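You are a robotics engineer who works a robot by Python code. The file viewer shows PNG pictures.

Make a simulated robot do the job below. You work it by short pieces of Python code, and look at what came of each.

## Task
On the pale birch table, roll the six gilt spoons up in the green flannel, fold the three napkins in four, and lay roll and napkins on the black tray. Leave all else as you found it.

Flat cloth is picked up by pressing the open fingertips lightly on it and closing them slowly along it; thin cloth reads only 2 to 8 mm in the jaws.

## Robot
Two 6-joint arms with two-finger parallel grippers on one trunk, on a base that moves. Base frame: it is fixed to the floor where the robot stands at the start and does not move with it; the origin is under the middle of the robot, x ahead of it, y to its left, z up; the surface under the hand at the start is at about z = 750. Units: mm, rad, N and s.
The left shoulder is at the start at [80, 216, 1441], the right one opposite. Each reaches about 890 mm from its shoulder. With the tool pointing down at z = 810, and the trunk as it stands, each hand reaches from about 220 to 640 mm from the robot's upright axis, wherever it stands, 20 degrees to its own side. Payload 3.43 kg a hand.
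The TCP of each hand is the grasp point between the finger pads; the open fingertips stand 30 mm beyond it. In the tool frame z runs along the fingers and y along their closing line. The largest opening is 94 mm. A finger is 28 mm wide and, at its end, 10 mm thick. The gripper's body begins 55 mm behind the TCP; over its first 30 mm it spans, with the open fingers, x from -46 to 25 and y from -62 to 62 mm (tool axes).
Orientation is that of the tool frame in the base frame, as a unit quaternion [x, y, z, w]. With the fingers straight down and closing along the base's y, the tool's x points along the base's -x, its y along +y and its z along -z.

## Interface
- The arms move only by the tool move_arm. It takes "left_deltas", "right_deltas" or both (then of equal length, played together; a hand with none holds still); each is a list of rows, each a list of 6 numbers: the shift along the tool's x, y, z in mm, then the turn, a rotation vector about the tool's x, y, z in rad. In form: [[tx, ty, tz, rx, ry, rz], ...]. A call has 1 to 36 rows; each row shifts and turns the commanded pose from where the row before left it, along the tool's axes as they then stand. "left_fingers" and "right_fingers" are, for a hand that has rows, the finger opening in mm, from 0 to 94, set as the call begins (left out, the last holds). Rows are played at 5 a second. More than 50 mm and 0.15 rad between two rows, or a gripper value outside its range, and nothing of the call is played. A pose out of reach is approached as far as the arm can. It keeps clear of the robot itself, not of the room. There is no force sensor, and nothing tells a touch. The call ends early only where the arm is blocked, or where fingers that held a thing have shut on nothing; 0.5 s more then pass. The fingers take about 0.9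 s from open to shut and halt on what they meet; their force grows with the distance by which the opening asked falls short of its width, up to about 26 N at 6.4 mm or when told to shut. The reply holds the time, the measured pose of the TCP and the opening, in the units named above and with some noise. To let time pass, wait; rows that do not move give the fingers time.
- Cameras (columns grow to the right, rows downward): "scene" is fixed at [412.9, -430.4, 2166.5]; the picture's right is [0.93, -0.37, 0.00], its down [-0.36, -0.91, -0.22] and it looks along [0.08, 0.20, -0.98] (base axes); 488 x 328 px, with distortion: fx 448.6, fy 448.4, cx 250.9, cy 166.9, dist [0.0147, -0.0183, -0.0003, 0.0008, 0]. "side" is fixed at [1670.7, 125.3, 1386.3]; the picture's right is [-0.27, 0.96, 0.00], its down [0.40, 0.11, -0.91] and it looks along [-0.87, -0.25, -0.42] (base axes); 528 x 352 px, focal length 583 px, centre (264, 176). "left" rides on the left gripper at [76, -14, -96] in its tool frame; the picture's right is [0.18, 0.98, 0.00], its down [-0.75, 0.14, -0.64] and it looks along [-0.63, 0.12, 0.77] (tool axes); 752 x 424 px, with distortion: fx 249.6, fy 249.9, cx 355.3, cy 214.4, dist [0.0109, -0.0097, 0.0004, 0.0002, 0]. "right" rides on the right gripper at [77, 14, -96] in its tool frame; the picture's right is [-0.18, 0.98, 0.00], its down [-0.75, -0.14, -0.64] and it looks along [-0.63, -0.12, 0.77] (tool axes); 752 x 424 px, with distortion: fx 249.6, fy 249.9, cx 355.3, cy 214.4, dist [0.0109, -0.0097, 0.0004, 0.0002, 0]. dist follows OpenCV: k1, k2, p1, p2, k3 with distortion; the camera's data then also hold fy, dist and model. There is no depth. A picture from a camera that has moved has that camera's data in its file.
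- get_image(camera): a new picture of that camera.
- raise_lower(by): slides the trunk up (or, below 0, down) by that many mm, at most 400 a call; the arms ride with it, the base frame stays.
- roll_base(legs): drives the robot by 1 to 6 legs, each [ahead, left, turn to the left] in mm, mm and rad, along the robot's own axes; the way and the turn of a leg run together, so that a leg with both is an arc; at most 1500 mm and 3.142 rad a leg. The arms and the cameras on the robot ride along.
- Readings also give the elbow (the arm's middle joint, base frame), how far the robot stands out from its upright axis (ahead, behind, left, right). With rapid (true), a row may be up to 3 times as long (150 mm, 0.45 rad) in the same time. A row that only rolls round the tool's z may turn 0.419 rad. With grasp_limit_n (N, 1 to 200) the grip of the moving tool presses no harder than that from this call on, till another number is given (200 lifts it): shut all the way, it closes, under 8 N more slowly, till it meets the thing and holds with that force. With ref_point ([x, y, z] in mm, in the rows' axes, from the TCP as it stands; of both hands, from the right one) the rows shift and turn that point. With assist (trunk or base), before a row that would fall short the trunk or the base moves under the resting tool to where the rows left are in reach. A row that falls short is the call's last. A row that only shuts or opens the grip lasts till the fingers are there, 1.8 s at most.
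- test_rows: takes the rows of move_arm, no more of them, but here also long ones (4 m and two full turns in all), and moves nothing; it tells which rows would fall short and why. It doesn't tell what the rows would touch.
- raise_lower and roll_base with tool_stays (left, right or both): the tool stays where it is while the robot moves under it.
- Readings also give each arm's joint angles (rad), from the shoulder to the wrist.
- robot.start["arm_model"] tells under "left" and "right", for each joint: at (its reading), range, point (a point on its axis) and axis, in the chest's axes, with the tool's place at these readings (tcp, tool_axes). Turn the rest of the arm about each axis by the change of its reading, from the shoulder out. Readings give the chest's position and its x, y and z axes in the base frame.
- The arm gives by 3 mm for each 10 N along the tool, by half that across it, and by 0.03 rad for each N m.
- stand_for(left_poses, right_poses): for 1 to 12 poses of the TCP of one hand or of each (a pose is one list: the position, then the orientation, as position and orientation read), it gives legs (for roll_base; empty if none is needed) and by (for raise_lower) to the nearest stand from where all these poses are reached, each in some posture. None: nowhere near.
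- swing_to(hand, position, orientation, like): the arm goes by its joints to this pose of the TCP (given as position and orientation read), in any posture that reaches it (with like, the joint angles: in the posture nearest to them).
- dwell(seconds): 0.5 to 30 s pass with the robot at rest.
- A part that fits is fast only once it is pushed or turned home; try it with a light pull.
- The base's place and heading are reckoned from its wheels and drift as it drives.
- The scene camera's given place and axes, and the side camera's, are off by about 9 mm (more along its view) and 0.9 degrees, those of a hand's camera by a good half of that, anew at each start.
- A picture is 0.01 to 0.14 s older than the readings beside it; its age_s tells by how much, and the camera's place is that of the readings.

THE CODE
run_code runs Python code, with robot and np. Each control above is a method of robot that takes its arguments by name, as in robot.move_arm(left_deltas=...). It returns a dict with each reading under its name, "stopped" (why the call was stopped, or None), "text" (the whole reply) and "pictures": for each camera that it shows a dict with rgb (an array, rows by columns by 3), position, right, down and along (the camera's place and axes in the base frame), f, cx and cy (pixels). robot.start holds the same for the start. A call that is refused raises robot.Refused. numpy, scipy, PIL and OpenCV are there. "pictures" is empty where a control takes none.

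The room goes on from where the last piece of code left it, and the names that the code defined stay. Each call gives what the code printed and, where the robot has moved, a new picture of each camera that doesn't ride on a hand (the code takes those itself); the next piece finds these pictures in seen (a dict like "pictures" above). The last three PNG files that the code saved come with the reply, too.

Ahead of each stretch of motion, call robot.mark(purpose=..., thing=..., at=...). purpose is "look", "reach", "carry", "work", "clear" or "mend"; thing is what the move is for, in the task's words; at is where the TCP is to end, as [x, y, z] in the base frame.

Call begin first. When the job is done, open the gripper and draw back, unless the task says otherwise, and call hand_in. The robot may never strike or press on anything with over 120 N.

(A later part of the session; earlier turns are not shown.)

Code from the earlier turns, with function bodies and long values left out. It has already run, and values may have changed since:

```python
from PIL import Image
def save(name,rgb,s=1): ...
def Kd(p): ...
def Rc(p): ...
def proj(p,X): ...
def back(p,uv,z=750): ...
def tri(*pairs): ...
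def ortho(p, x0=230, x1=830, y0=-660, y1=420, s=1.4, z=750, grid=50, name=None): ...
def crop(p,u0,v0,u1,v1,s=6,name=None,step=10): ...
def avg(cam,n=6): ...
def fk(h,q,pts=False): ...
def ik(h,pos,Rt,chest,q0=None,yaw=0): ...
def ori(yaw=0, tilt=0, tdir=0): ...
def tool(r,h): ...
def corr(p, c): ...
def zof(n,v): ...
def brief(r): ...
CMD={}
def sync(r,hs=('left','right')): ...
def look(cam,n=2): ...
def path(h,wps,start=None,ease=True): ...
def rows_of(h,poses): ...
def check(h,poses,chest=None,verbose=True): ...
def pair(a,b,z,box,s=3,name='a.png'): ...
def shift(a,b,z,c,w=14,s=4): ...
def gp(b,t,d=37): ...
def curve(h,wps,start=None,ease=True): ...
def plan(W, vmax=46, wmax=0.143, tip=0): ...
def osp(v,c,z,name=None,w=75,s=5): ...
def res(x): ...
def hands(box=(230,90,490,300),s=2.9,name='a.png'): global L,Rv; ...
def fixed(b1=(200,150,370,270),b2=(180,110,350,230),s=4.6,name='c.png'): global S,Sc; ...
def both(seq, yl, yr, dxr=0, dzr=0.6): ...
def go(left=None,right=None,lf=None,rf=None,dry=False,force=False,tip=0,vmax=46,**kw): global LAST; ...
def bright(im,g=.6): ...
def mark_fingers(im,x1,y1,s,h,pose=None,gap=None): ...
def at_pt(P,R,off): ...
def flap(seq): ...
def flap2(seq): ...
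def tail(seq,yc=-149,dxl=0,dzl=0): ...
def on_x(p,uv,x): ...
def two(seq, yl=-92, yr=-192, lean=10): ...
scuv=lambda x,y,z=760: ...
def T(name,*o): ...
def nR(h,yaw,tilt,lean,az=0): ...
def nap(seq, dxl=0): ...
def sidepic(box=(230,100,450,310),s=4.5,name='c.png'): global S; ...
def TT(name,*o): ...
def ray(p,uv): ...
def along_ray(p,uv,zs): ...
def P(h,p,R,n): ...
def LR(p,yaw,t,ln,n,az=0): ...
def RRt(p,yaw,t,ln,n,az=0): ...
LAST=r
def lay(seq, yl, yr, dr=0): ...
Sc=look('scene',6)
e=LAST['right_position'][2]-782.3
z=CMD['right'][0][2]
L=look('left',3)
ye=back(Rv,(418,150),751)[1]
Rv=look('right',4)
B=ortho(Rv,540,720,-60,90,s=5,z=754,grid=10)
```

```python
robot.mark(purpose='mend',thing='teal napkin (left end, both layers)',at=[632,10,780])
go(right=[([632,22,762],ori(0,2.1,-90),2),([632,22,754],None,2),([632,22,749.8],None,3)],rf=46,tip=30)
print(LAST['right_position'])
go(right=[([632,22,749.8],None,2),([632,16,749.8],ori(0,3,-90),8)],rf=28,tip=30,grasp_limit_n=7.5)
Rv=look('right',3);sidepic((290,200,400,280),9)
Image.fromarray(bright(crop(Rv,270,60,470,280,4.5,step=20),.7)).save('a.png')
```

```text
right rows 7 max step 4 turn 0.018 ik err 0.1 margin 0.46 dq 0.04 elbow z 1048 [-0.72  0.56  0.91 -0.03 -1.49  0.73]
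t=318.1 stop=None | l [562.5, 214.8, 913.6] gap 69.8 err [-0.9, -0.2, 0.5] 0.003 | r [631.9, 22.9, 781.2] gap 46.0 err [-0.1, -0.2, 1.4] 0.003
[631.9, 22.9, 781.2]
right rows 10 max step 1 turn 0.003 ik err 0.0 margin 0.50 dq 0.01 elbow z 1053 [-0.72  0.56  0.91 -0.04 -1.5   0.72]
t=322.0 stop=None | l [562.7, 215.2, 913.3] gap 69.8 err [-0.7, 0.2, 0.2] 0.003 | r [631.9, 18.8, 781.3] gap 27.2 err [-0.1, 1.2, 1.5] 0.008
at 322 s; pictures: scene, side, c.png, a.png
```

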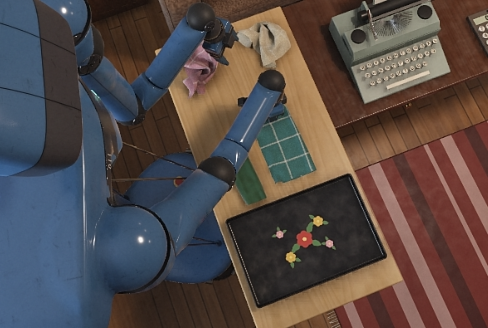

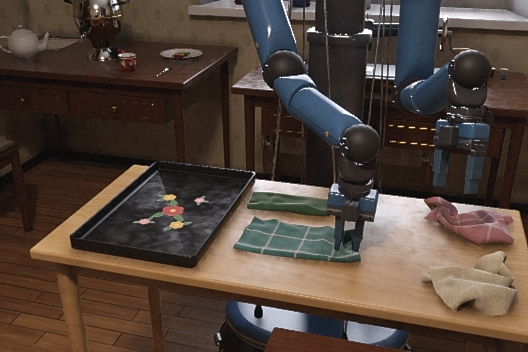

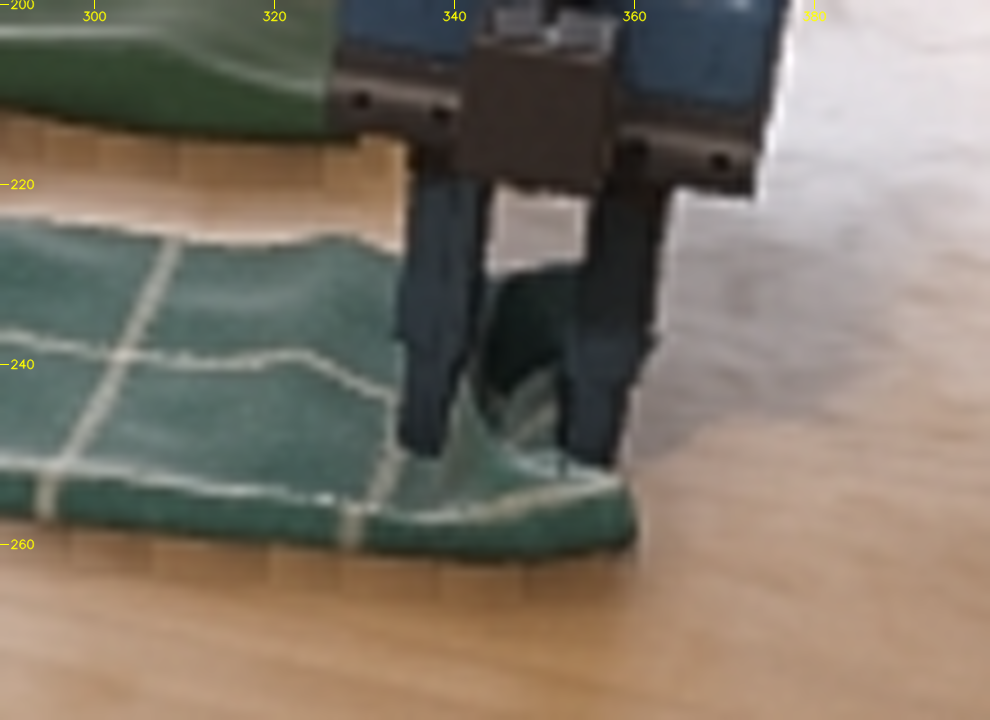

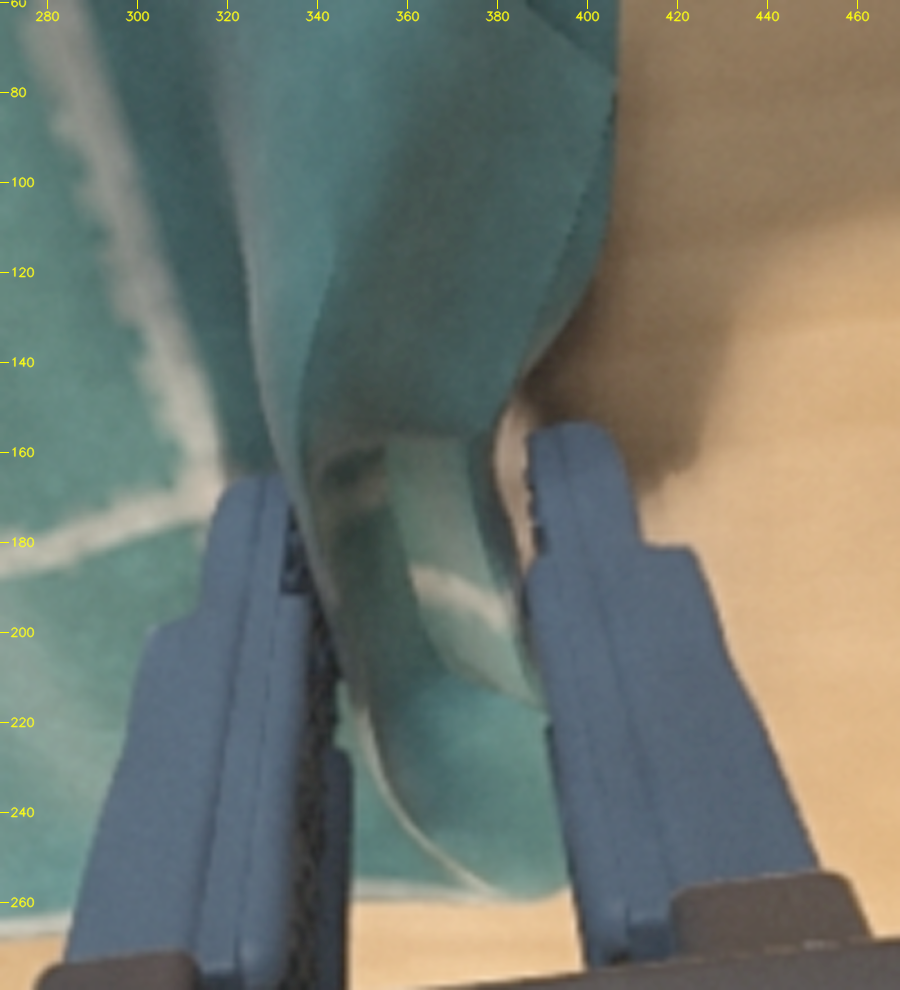

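```python
import time
hands(box=(200,60,520,330),s=2.5)
fixed()
o=ortho(Sc,330,830,-560,400,s=1.5,z=752,name='b.png')
```

```text
at 322 s; pictures: a.png, c.png, b.png
```

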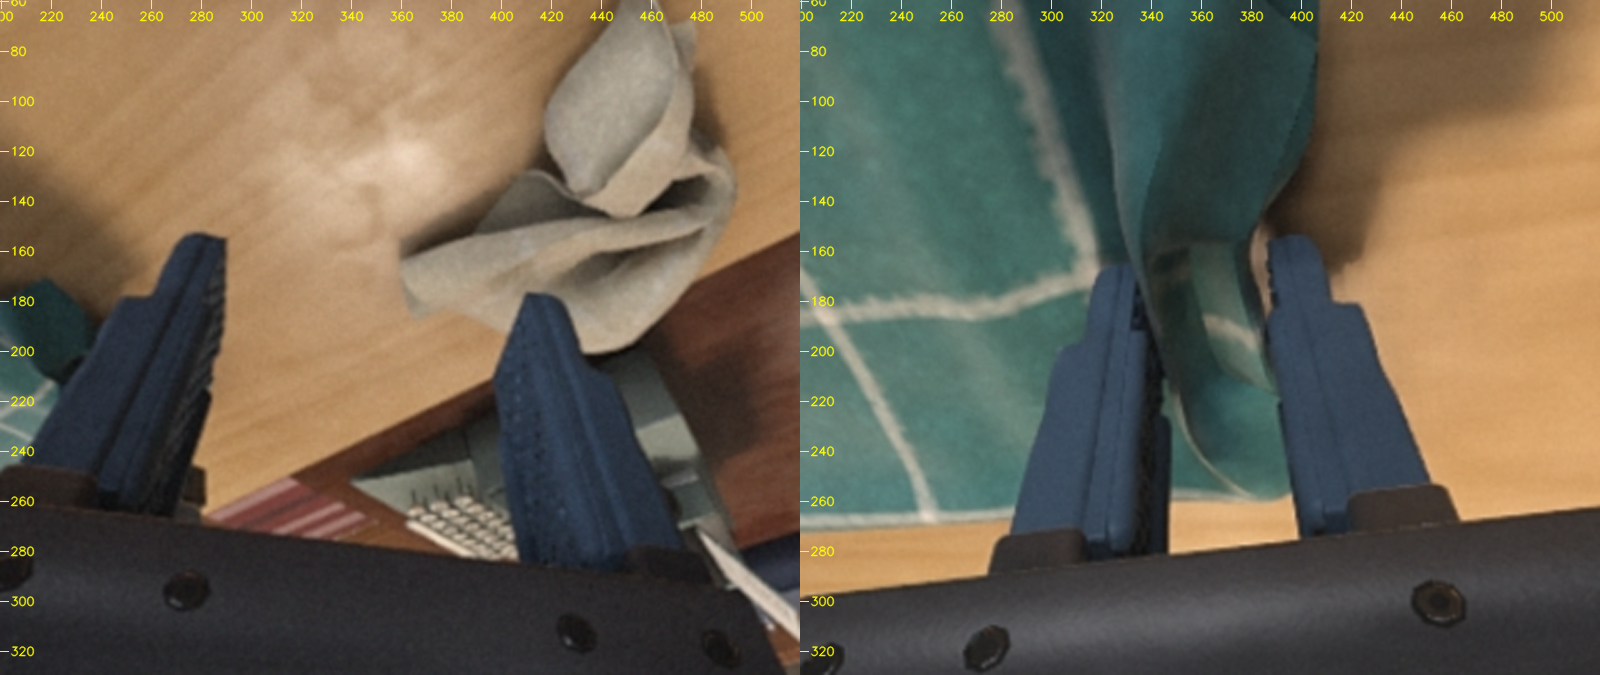

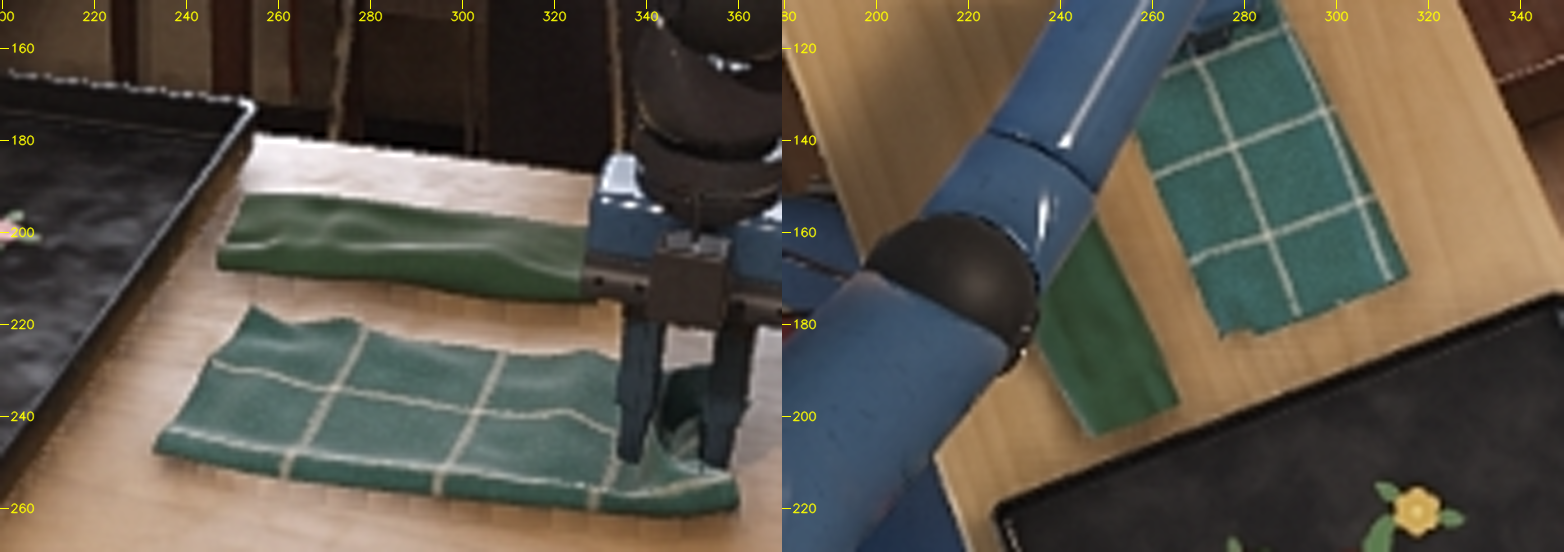

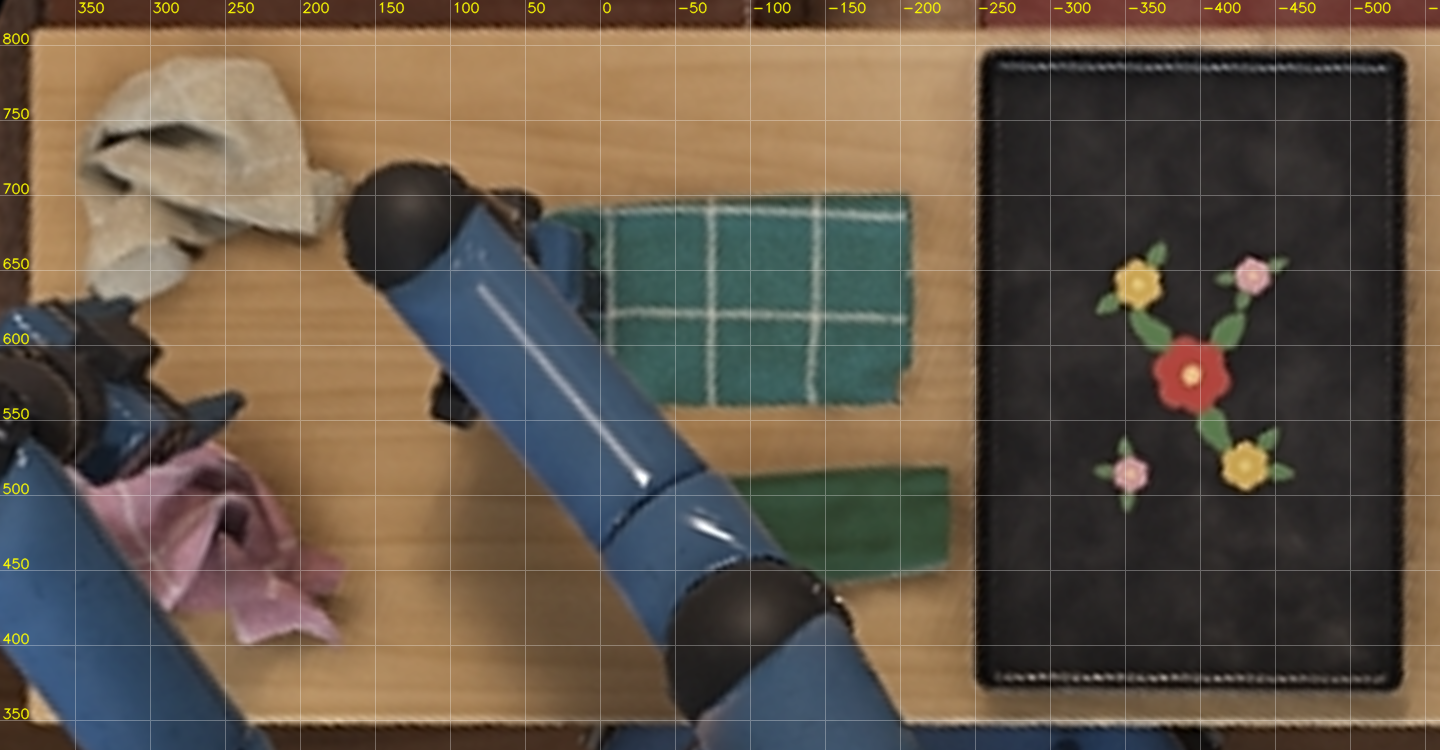

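```python
robot.mark(purpose='reach',thing='teal napkin',at=[632,12,780])
r=go(right=[([632,13,749.9],ori(0,4.4,-90),3)],rf=16,tip=30,grasp_limit_n=7.5)
r=go(right=[([632,9,750.2],ori(0,6,-90),4)],rf=0,tip=30,grasp_limit_n=7.5)
hands(box=(200,60,520,330),s=2.5)
sidepic(box=(280,190,400,290),s=7)
```

```text
t=323.2 stop=None | l [562.7, 214.9, 913.4] gap 69.8 err [-0.7, -0.1, 0.3] 0.003 | r [632.2, 15.6, 781.4] gap 17.0 err [0.2, 0.3, 1.6] 0.003
t=324.2 stop=None | l [562.7, 215.0, 913.3] gap 69.8 err [-0.7, 0.0, 0.2] 0.003 | r [632.1, 12.5, 781.2] gap 3.2 err [0.1, 0.4, 1.2] 0.003
at 324 s; pictures: scene, side, a.png, c.png
```

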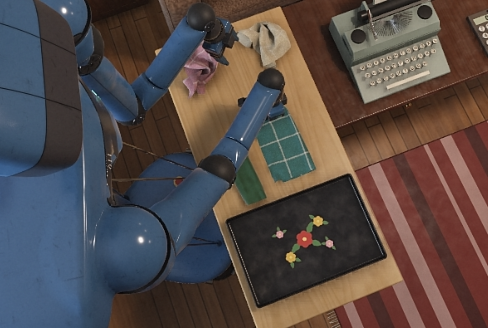

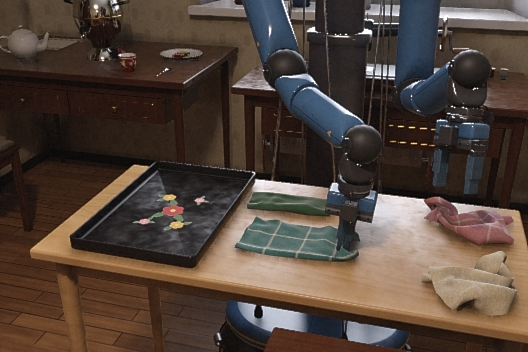

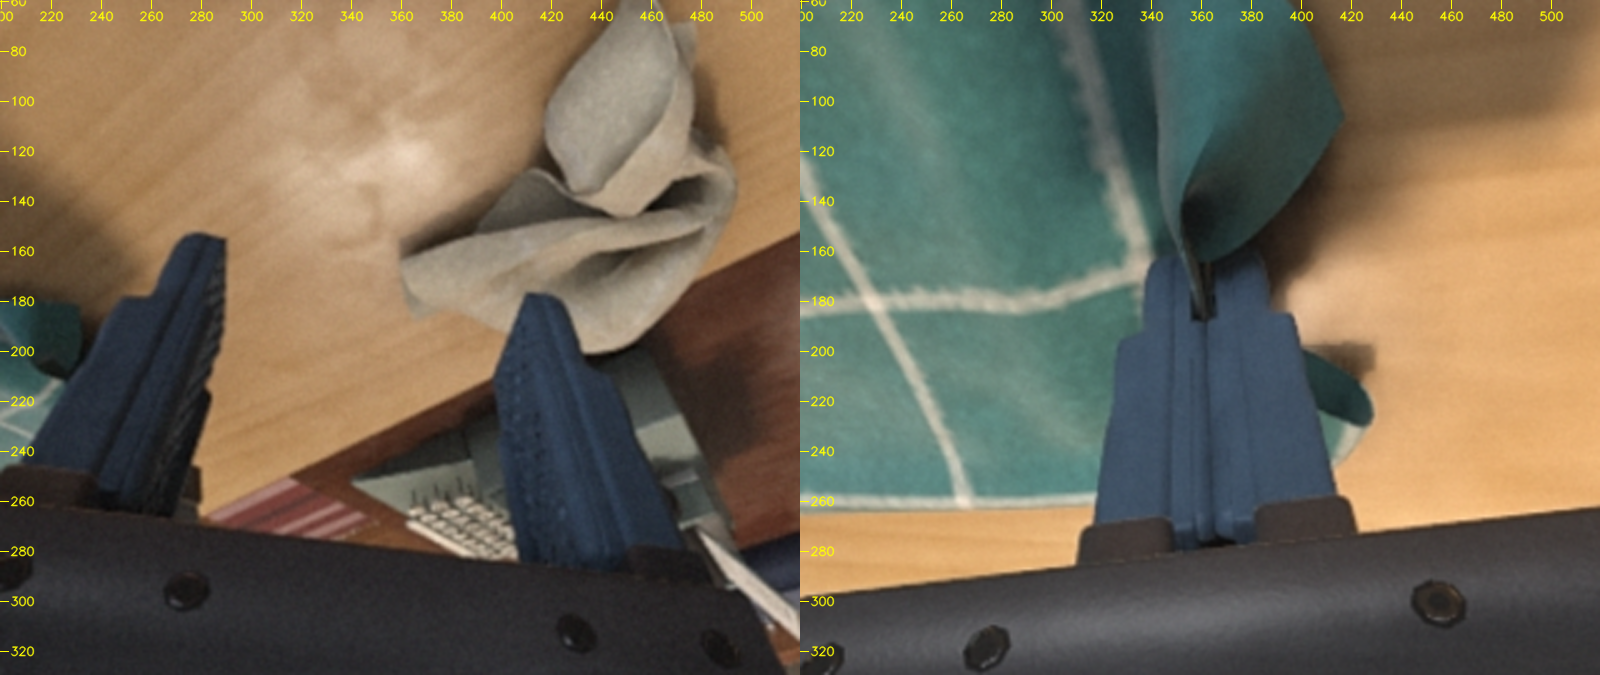

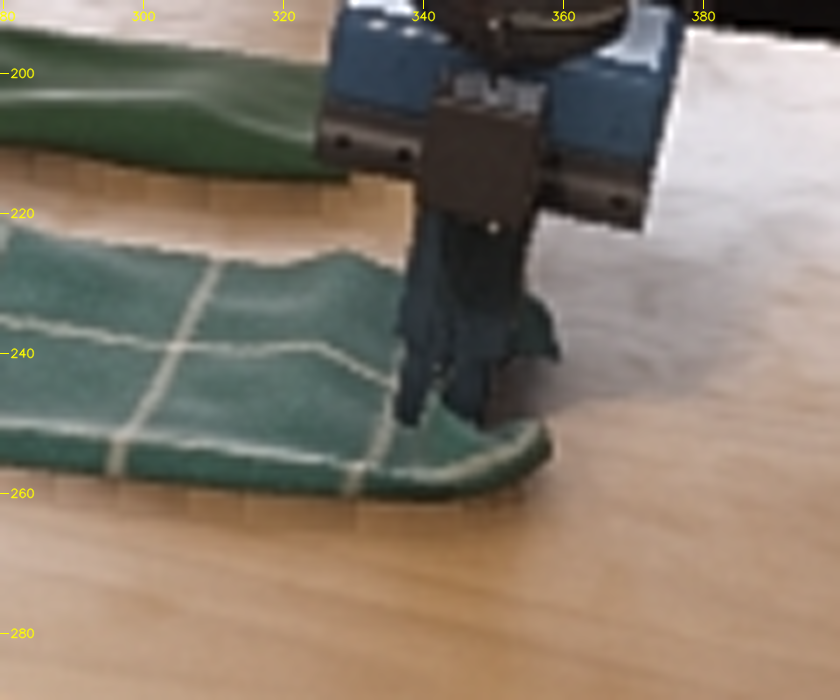

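```python
robot.mark(purpose='work',thing='teal napkin',at=[632,-25,840])
r=go(right=[([632,2,770],ori(0,6,-90),2),([632,-20,808],ori(0,2,-90),3)],tip=30)
hands(box=(200,60,520,330),s=2.5)
fixed(b1=(220,170,390,290))
```

```text
t=325.5 stop=None | l [562.8, 214.8, 913.5] gap 69.8 err [-0.6, -0.2, 0.4] 0.003 | r [631.8, -19.7, 838.9] gap 3.2 err [-0.2, -0.7, 0.9] 0.002
at 325 s; pictures: scene, side, a.png, c.png
```

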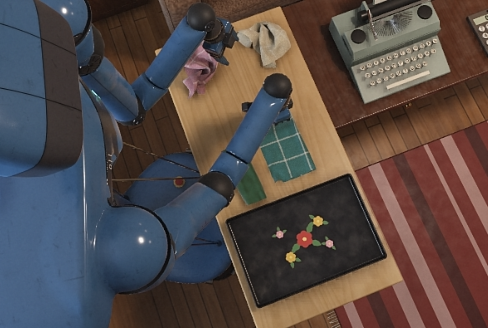

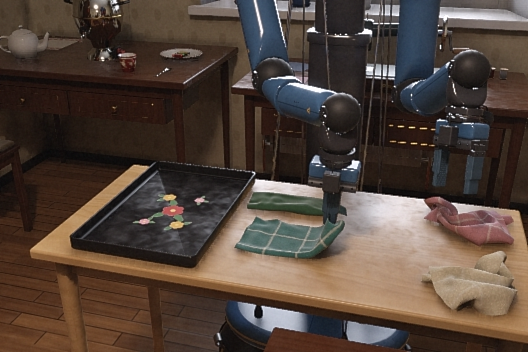

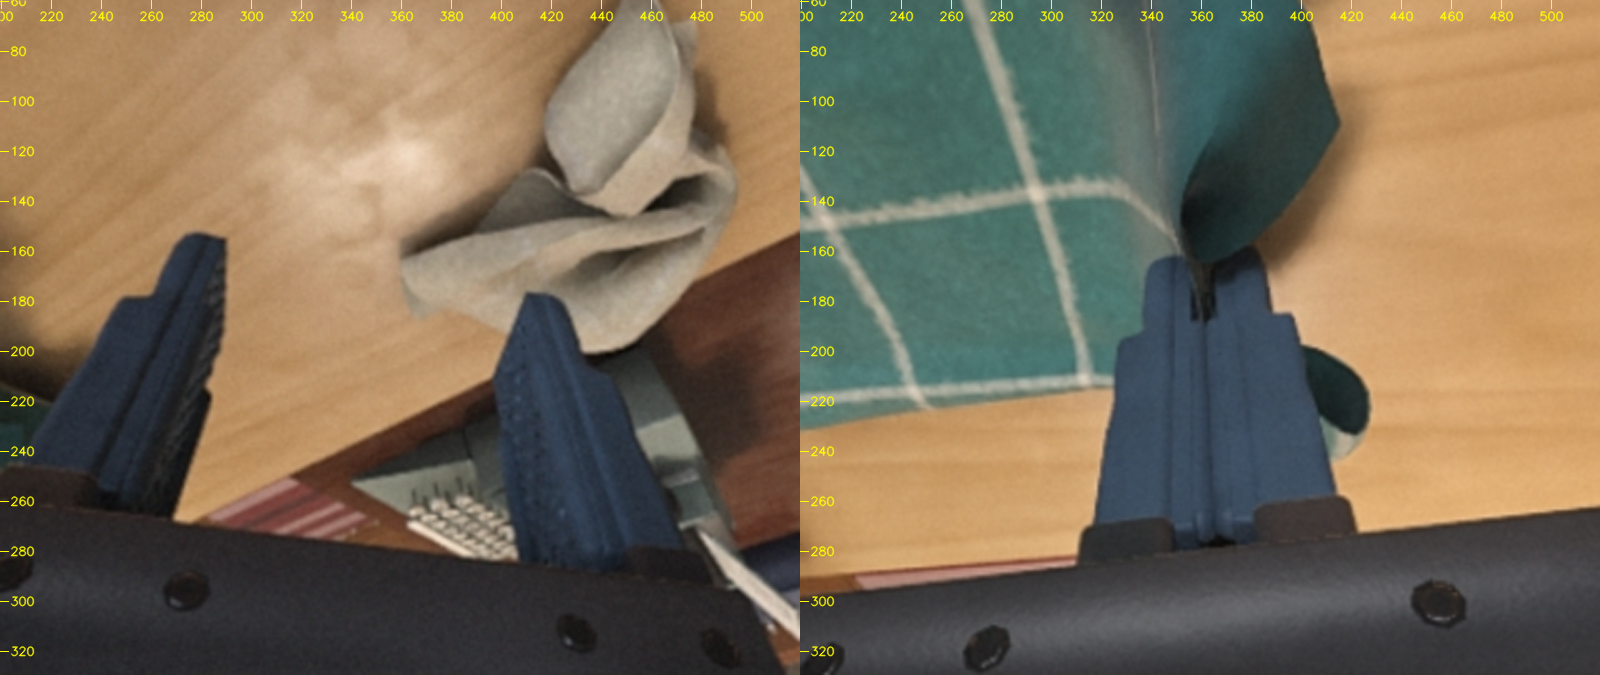

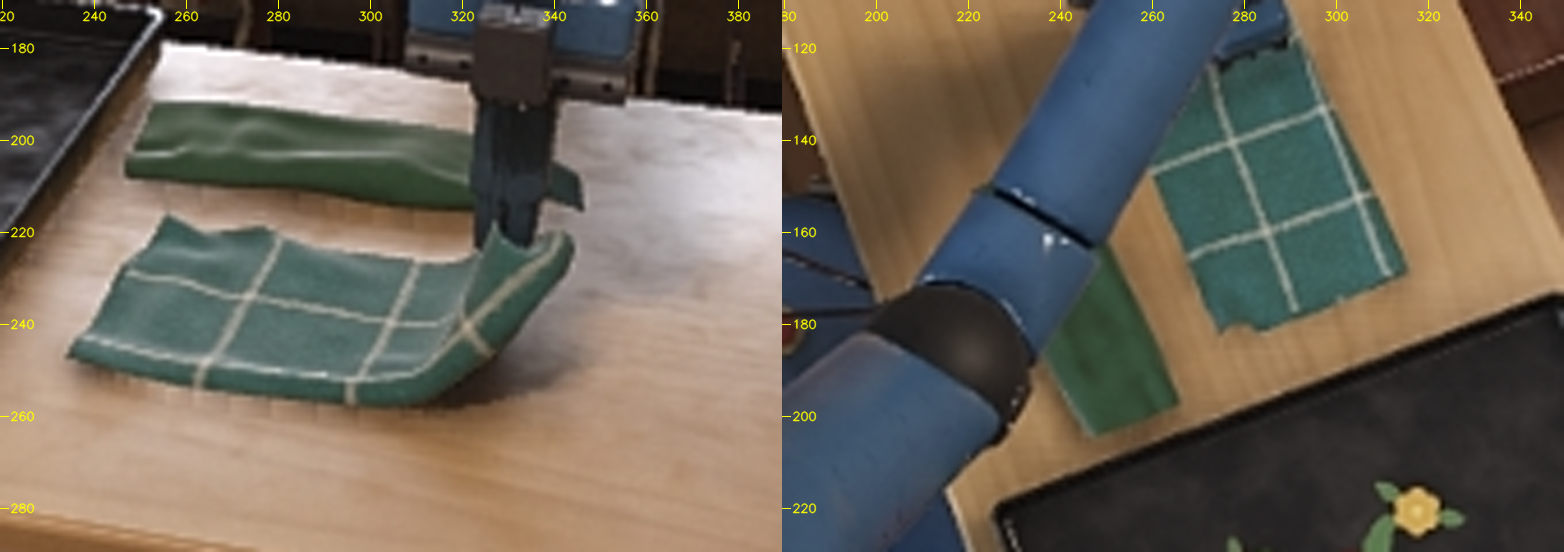

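```python
robot.mark(purpose='work',thing='teal napkin',at=[632,-125,845])
r=go(right=[([632,-50,826],ori(0,8,90),3),([632,-85,828],ori(0,22,90),3),([632,-115,815],ori(0,34,90),3)],tip=30)
hands(box=(200,30,520,300),s=2.5)
fixed(b1=(200,170,370,290))
```

```text
right rows 9 max step 16 turn 0.088 ik err 0.0 margin 0.24 dq 0.10 elbow z 988 [-0.19  0.15  1.6   0.58 -1.62  0.26]
t=327.5 stop=None | l [562.9, 214.7, 913.4] gap 69.8 err [-0.5, -0.3, 0.3] 0.003 | r [632.6, -132.4, 841.0] gap 3.2 err [0.6, -0.6, 1.1] 0.003
at 328 s; pictures: scene, side, a.png, c.png
```

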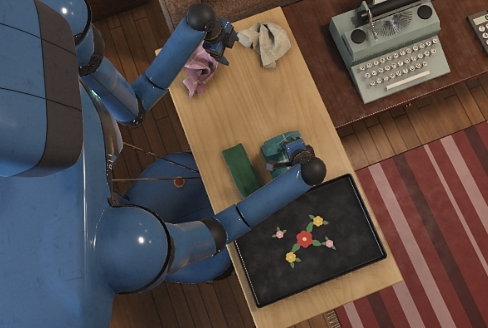

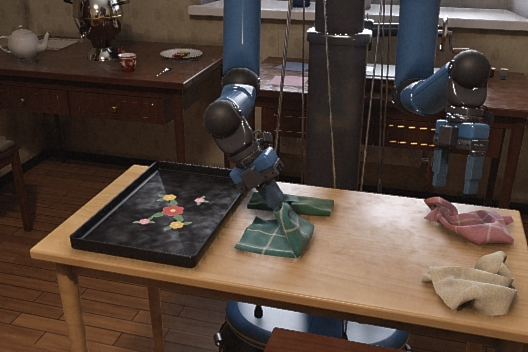

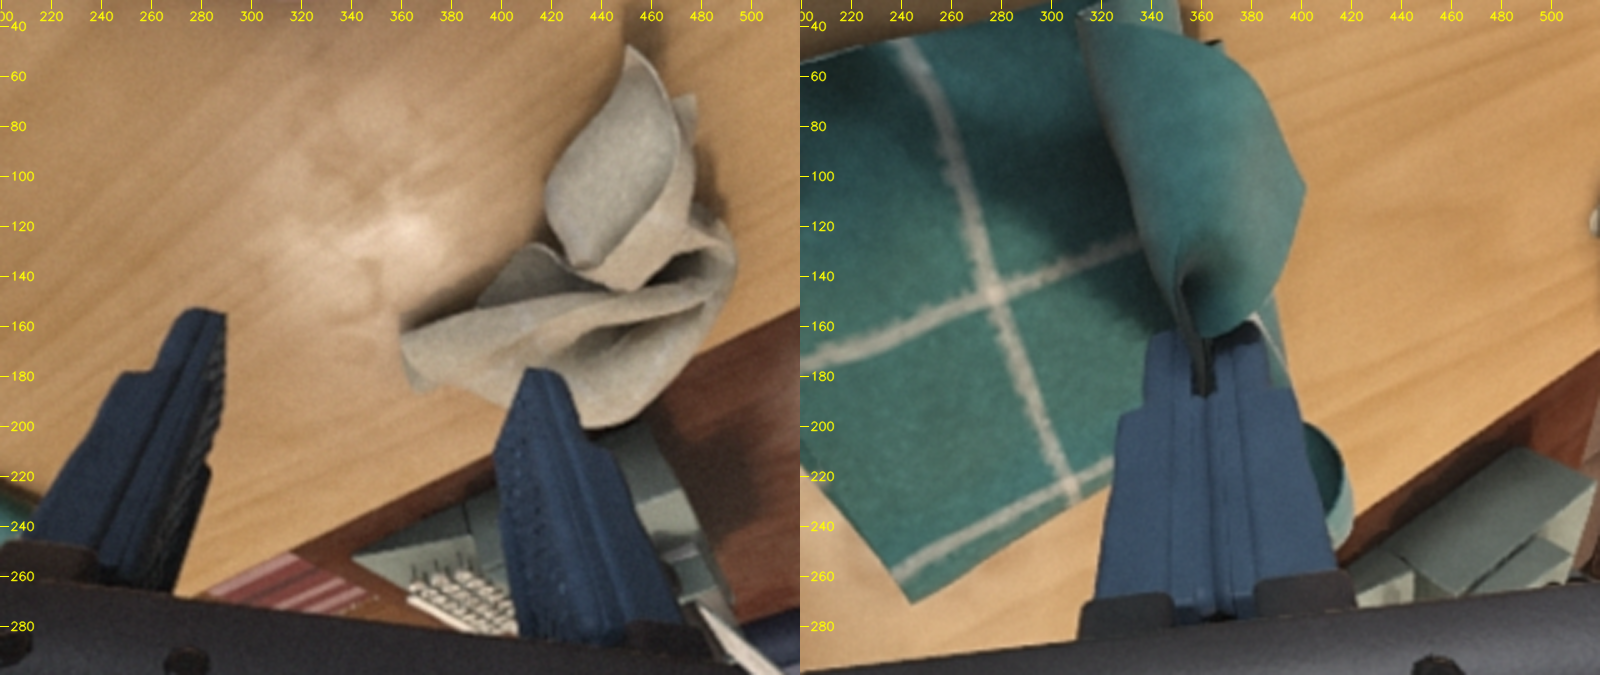

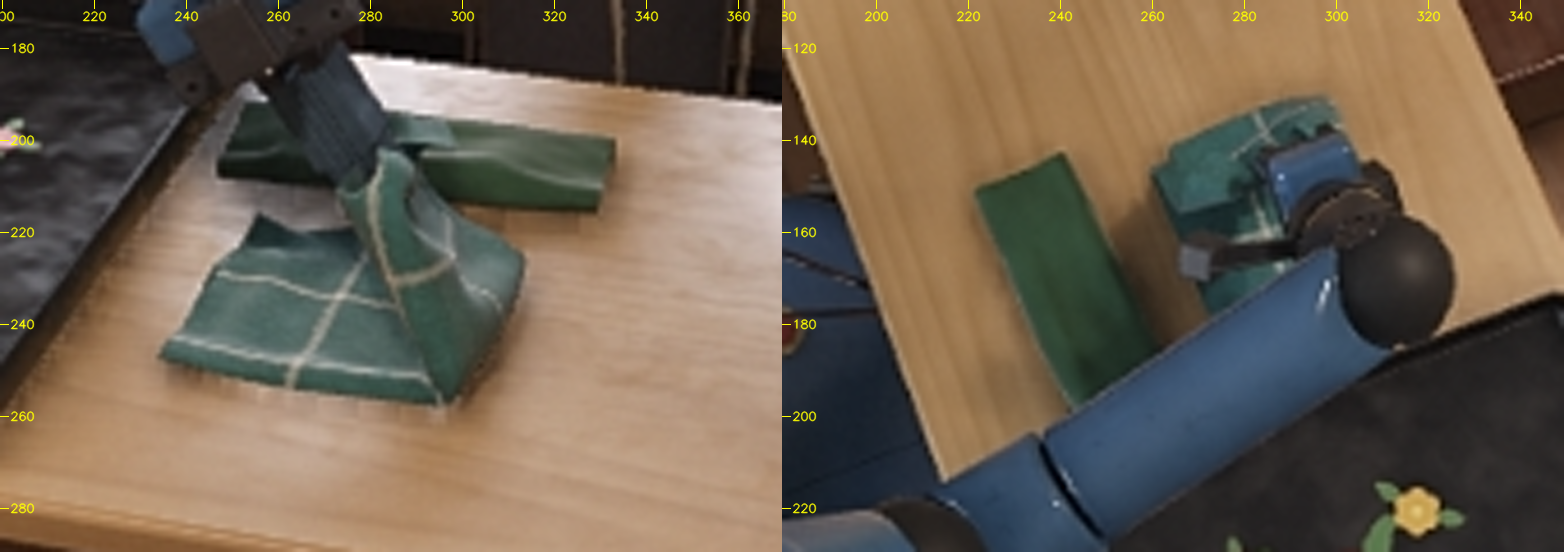

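```python
r=go(right=[([632,-136,797],ori(0,40,90),3),([632,-149,776],ori(0,42,90),3)],tip=30)
hands(box=(180,10,500,300),s=2.5)
fixed(b1=(200,170,370,290))
o=ortho(Sc,520,740,-260,-20,s=3,z=756,grid=20,name='b.png')
```

```text
right rows 6 max step 13 turn 0.047 ik err 0.2 margin 0.40 dq 0.06 elbow z 987 [-0.04  0.13  1.44  0.73 -1.54  0.04]
t=329.2 stop=None | l [562.8, 214.9, 913.4] gap 69.8 err [-0.6, -0.1, 0.3] 0.003 | r [631.8, -169.6, 799.4] gap 3.2 err [-0.2, -0.5, 1.1] 0.003
at 329 s; pictures: scene, side, a.png, c.png, b.png
```

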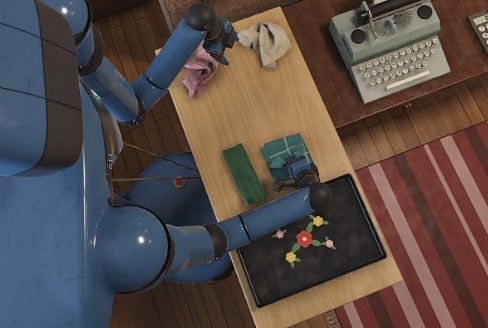

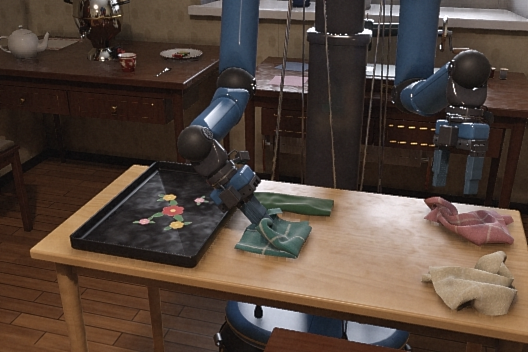

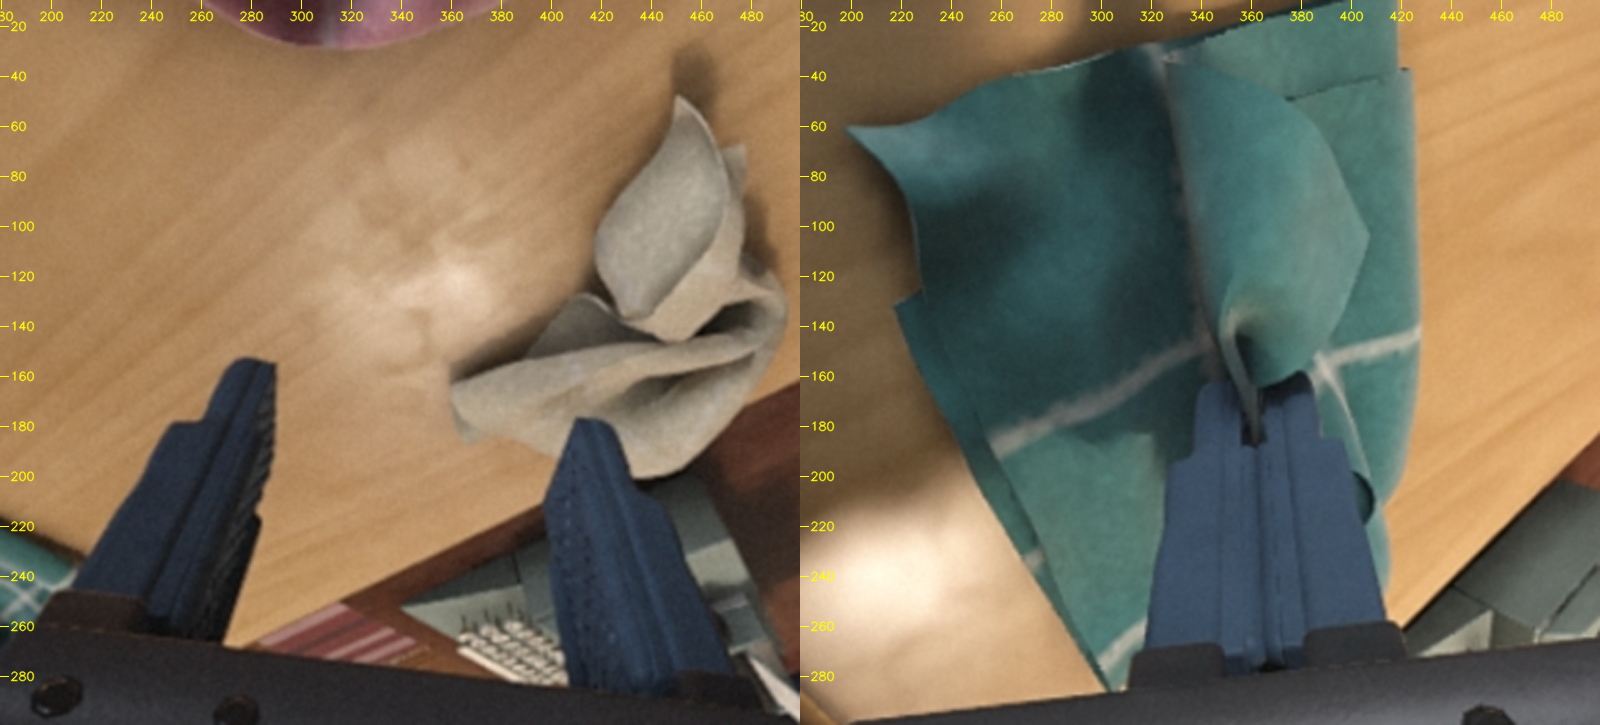

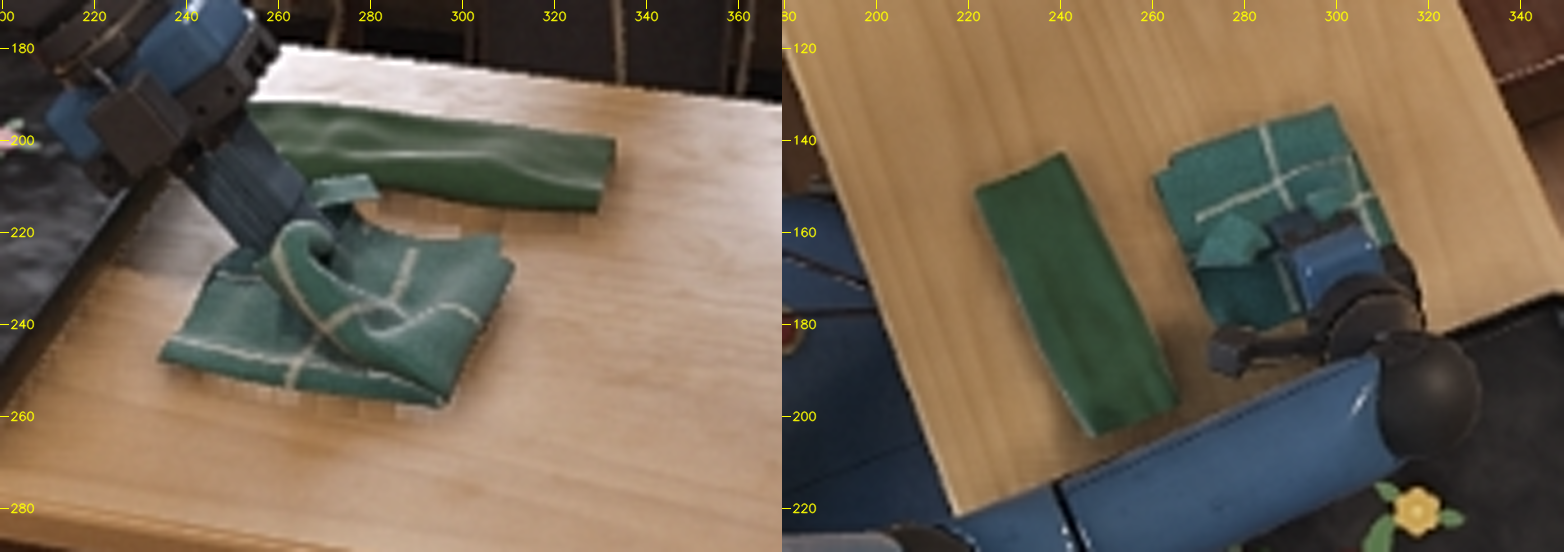

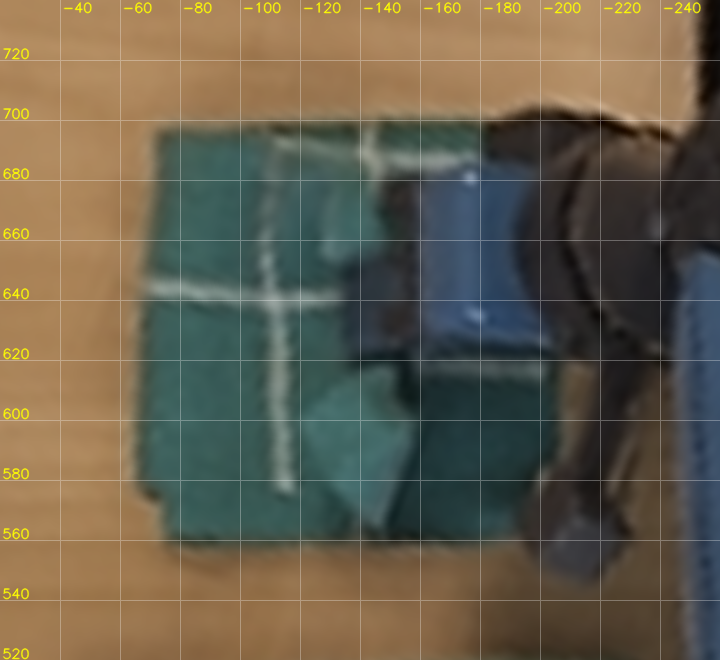

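```python
r=go(right=[([632,-157,769],ori(0,42,90),2)],tip=30)
robot.mark(purpose='clear',thing='teal napkin',at=[632,-225,840])
r=go(right=[([632,-159,770],ori(0,42,90),2)],rf=18,tip=30,grasp_limit_n=200)
r=go(right=[([632,-185,778],ori(0,40,90),3),([632,-208,812],ori(0,30,90),3)],tip=30)
hands(box=(180,10,500,300),s=2.5)
fixed(b1=(200,170,370,290))
o=ortho(Sc,520,740,-260,-20,s=3,z=756,grid=20,name='b.png')
```

```text
t=329.9 stop=None | l [562.9, 214.8, 913.4] gap 69.8 err [-0.5, -0.2, 0.3] 0.003 | r [631.5, -177.6, 791.8] gap 3.2 err [-0.5, -0.5, 0.5] 0.004
t=331.1 stop=None | l [562.9, 214.8, 913.3] gap 69.8 err [-0.5, -0.2, 0.2] 0.003 | r [632.3, -179.2, 793.0] gap 18.2 err [0.3, -0.1, 0.7] 0.004
right rows 6 max step 18 turn 0.080 ik err 0.2 margin 0.26 dq 0.08 elbow z 986 [ 0.01  0.13  1.65  0.53 -1.75  0.1 ]
t=332.8 stop=None | l [563.0, 214.8, 913.3] gap 69.8 err [-0.4, -0.2, 0.2] 0.003 | r [631.7, -223.9, 838.8] gap 18.2 err [-0.3, -0.9, 0.8] 0.000
at 333 s; pictures: scene, side, a.png, c.png, b.png
```

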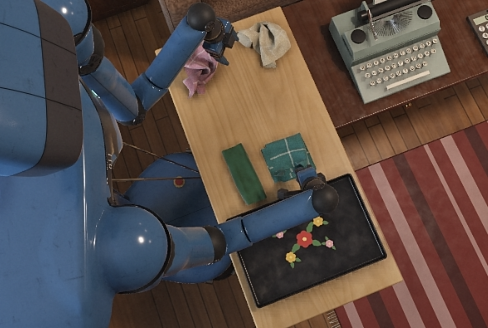

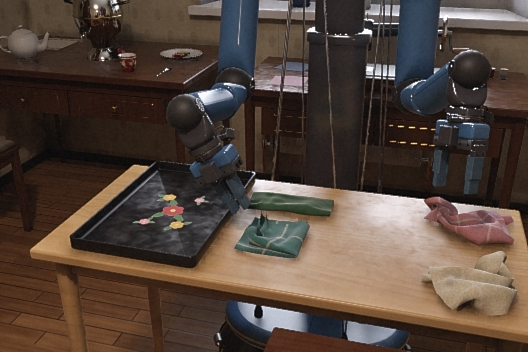

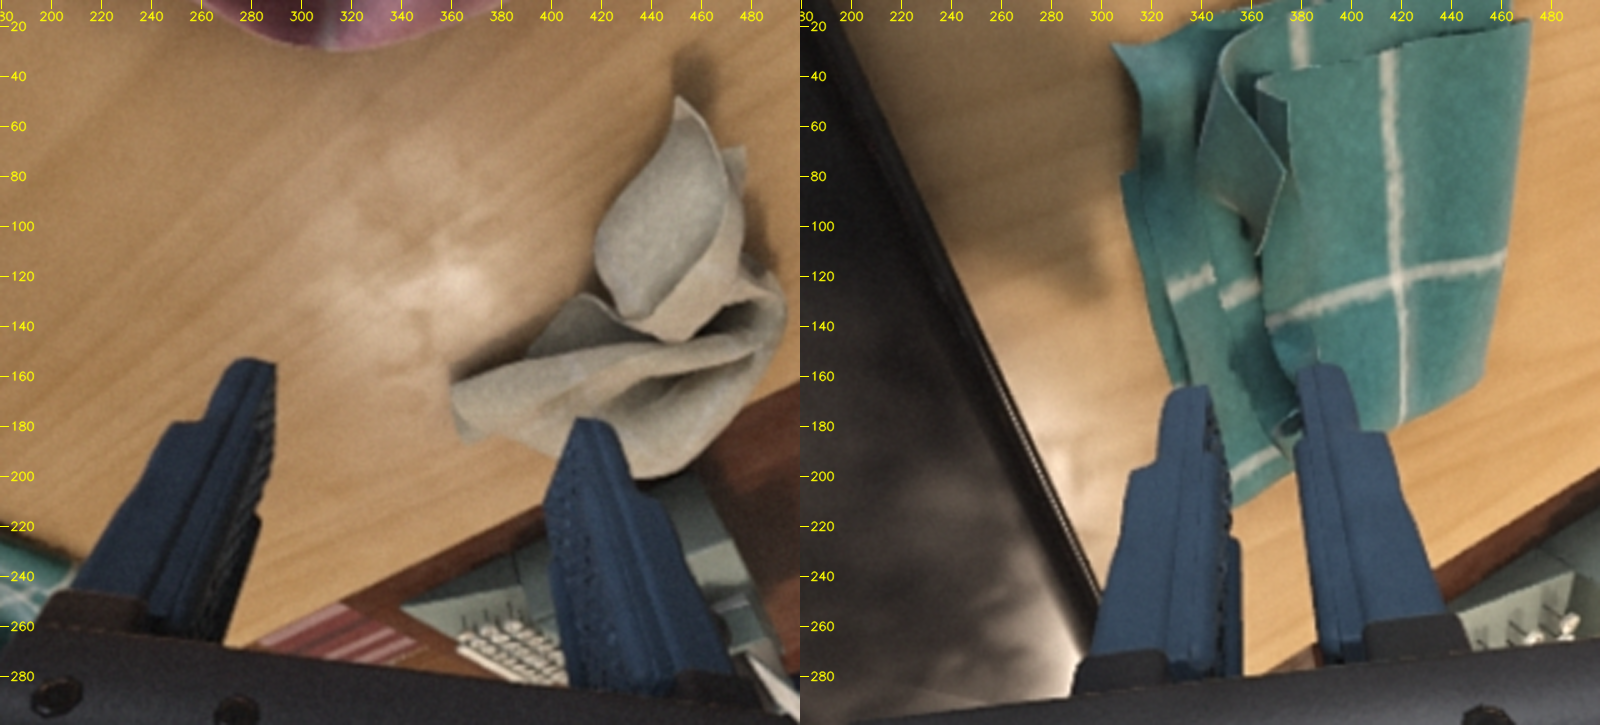

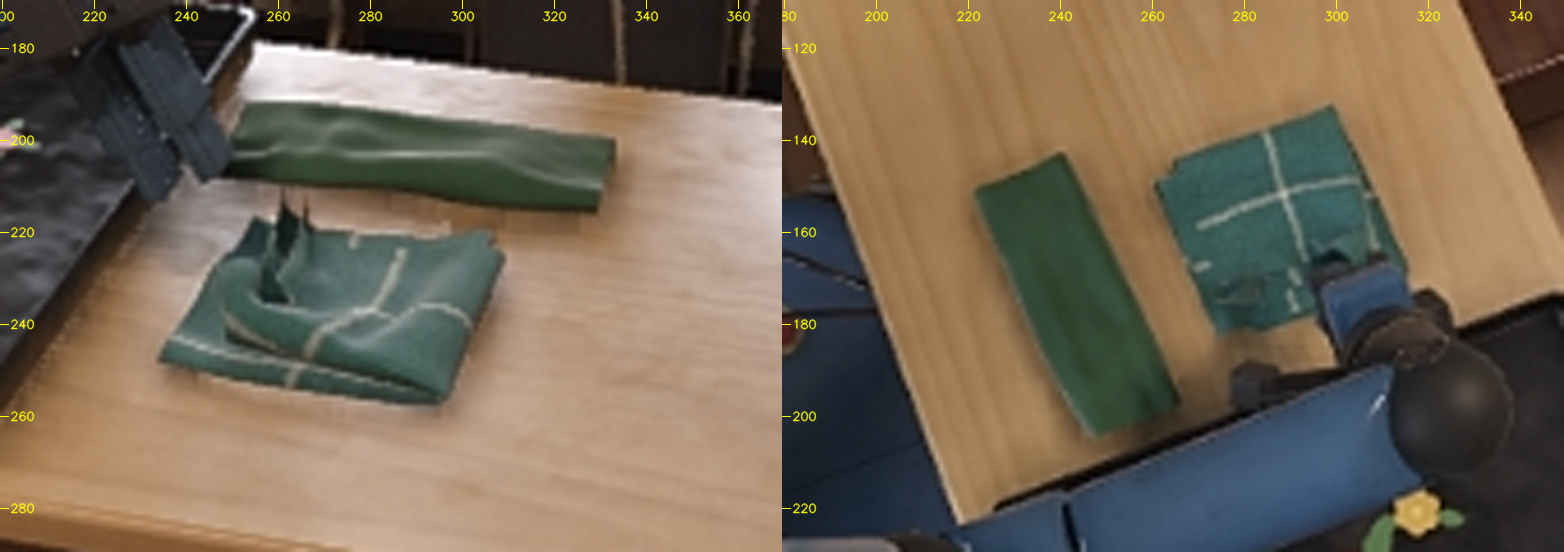

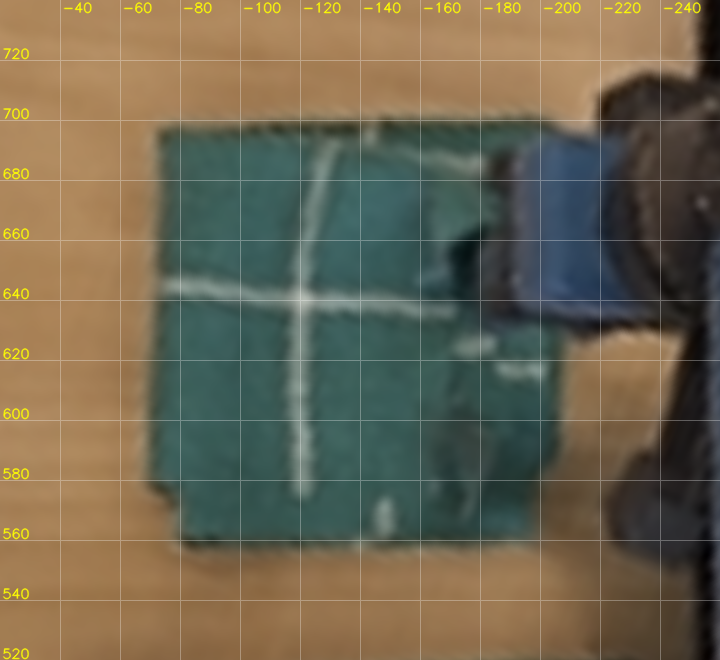

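```python
Rv=look('right',4);S=look('side',6)
a=crop(Rv,290,0,480,220,s=4.5,step=10);b=crop(S,225,195,315,265,s=10,step=10)
Image.fromarray(bright(a,.7)).save('a.png');Image.fromarray(bright(b,.7)).save('b.png')
```

```text
at 333 s; pictures: a.png, b.png
```

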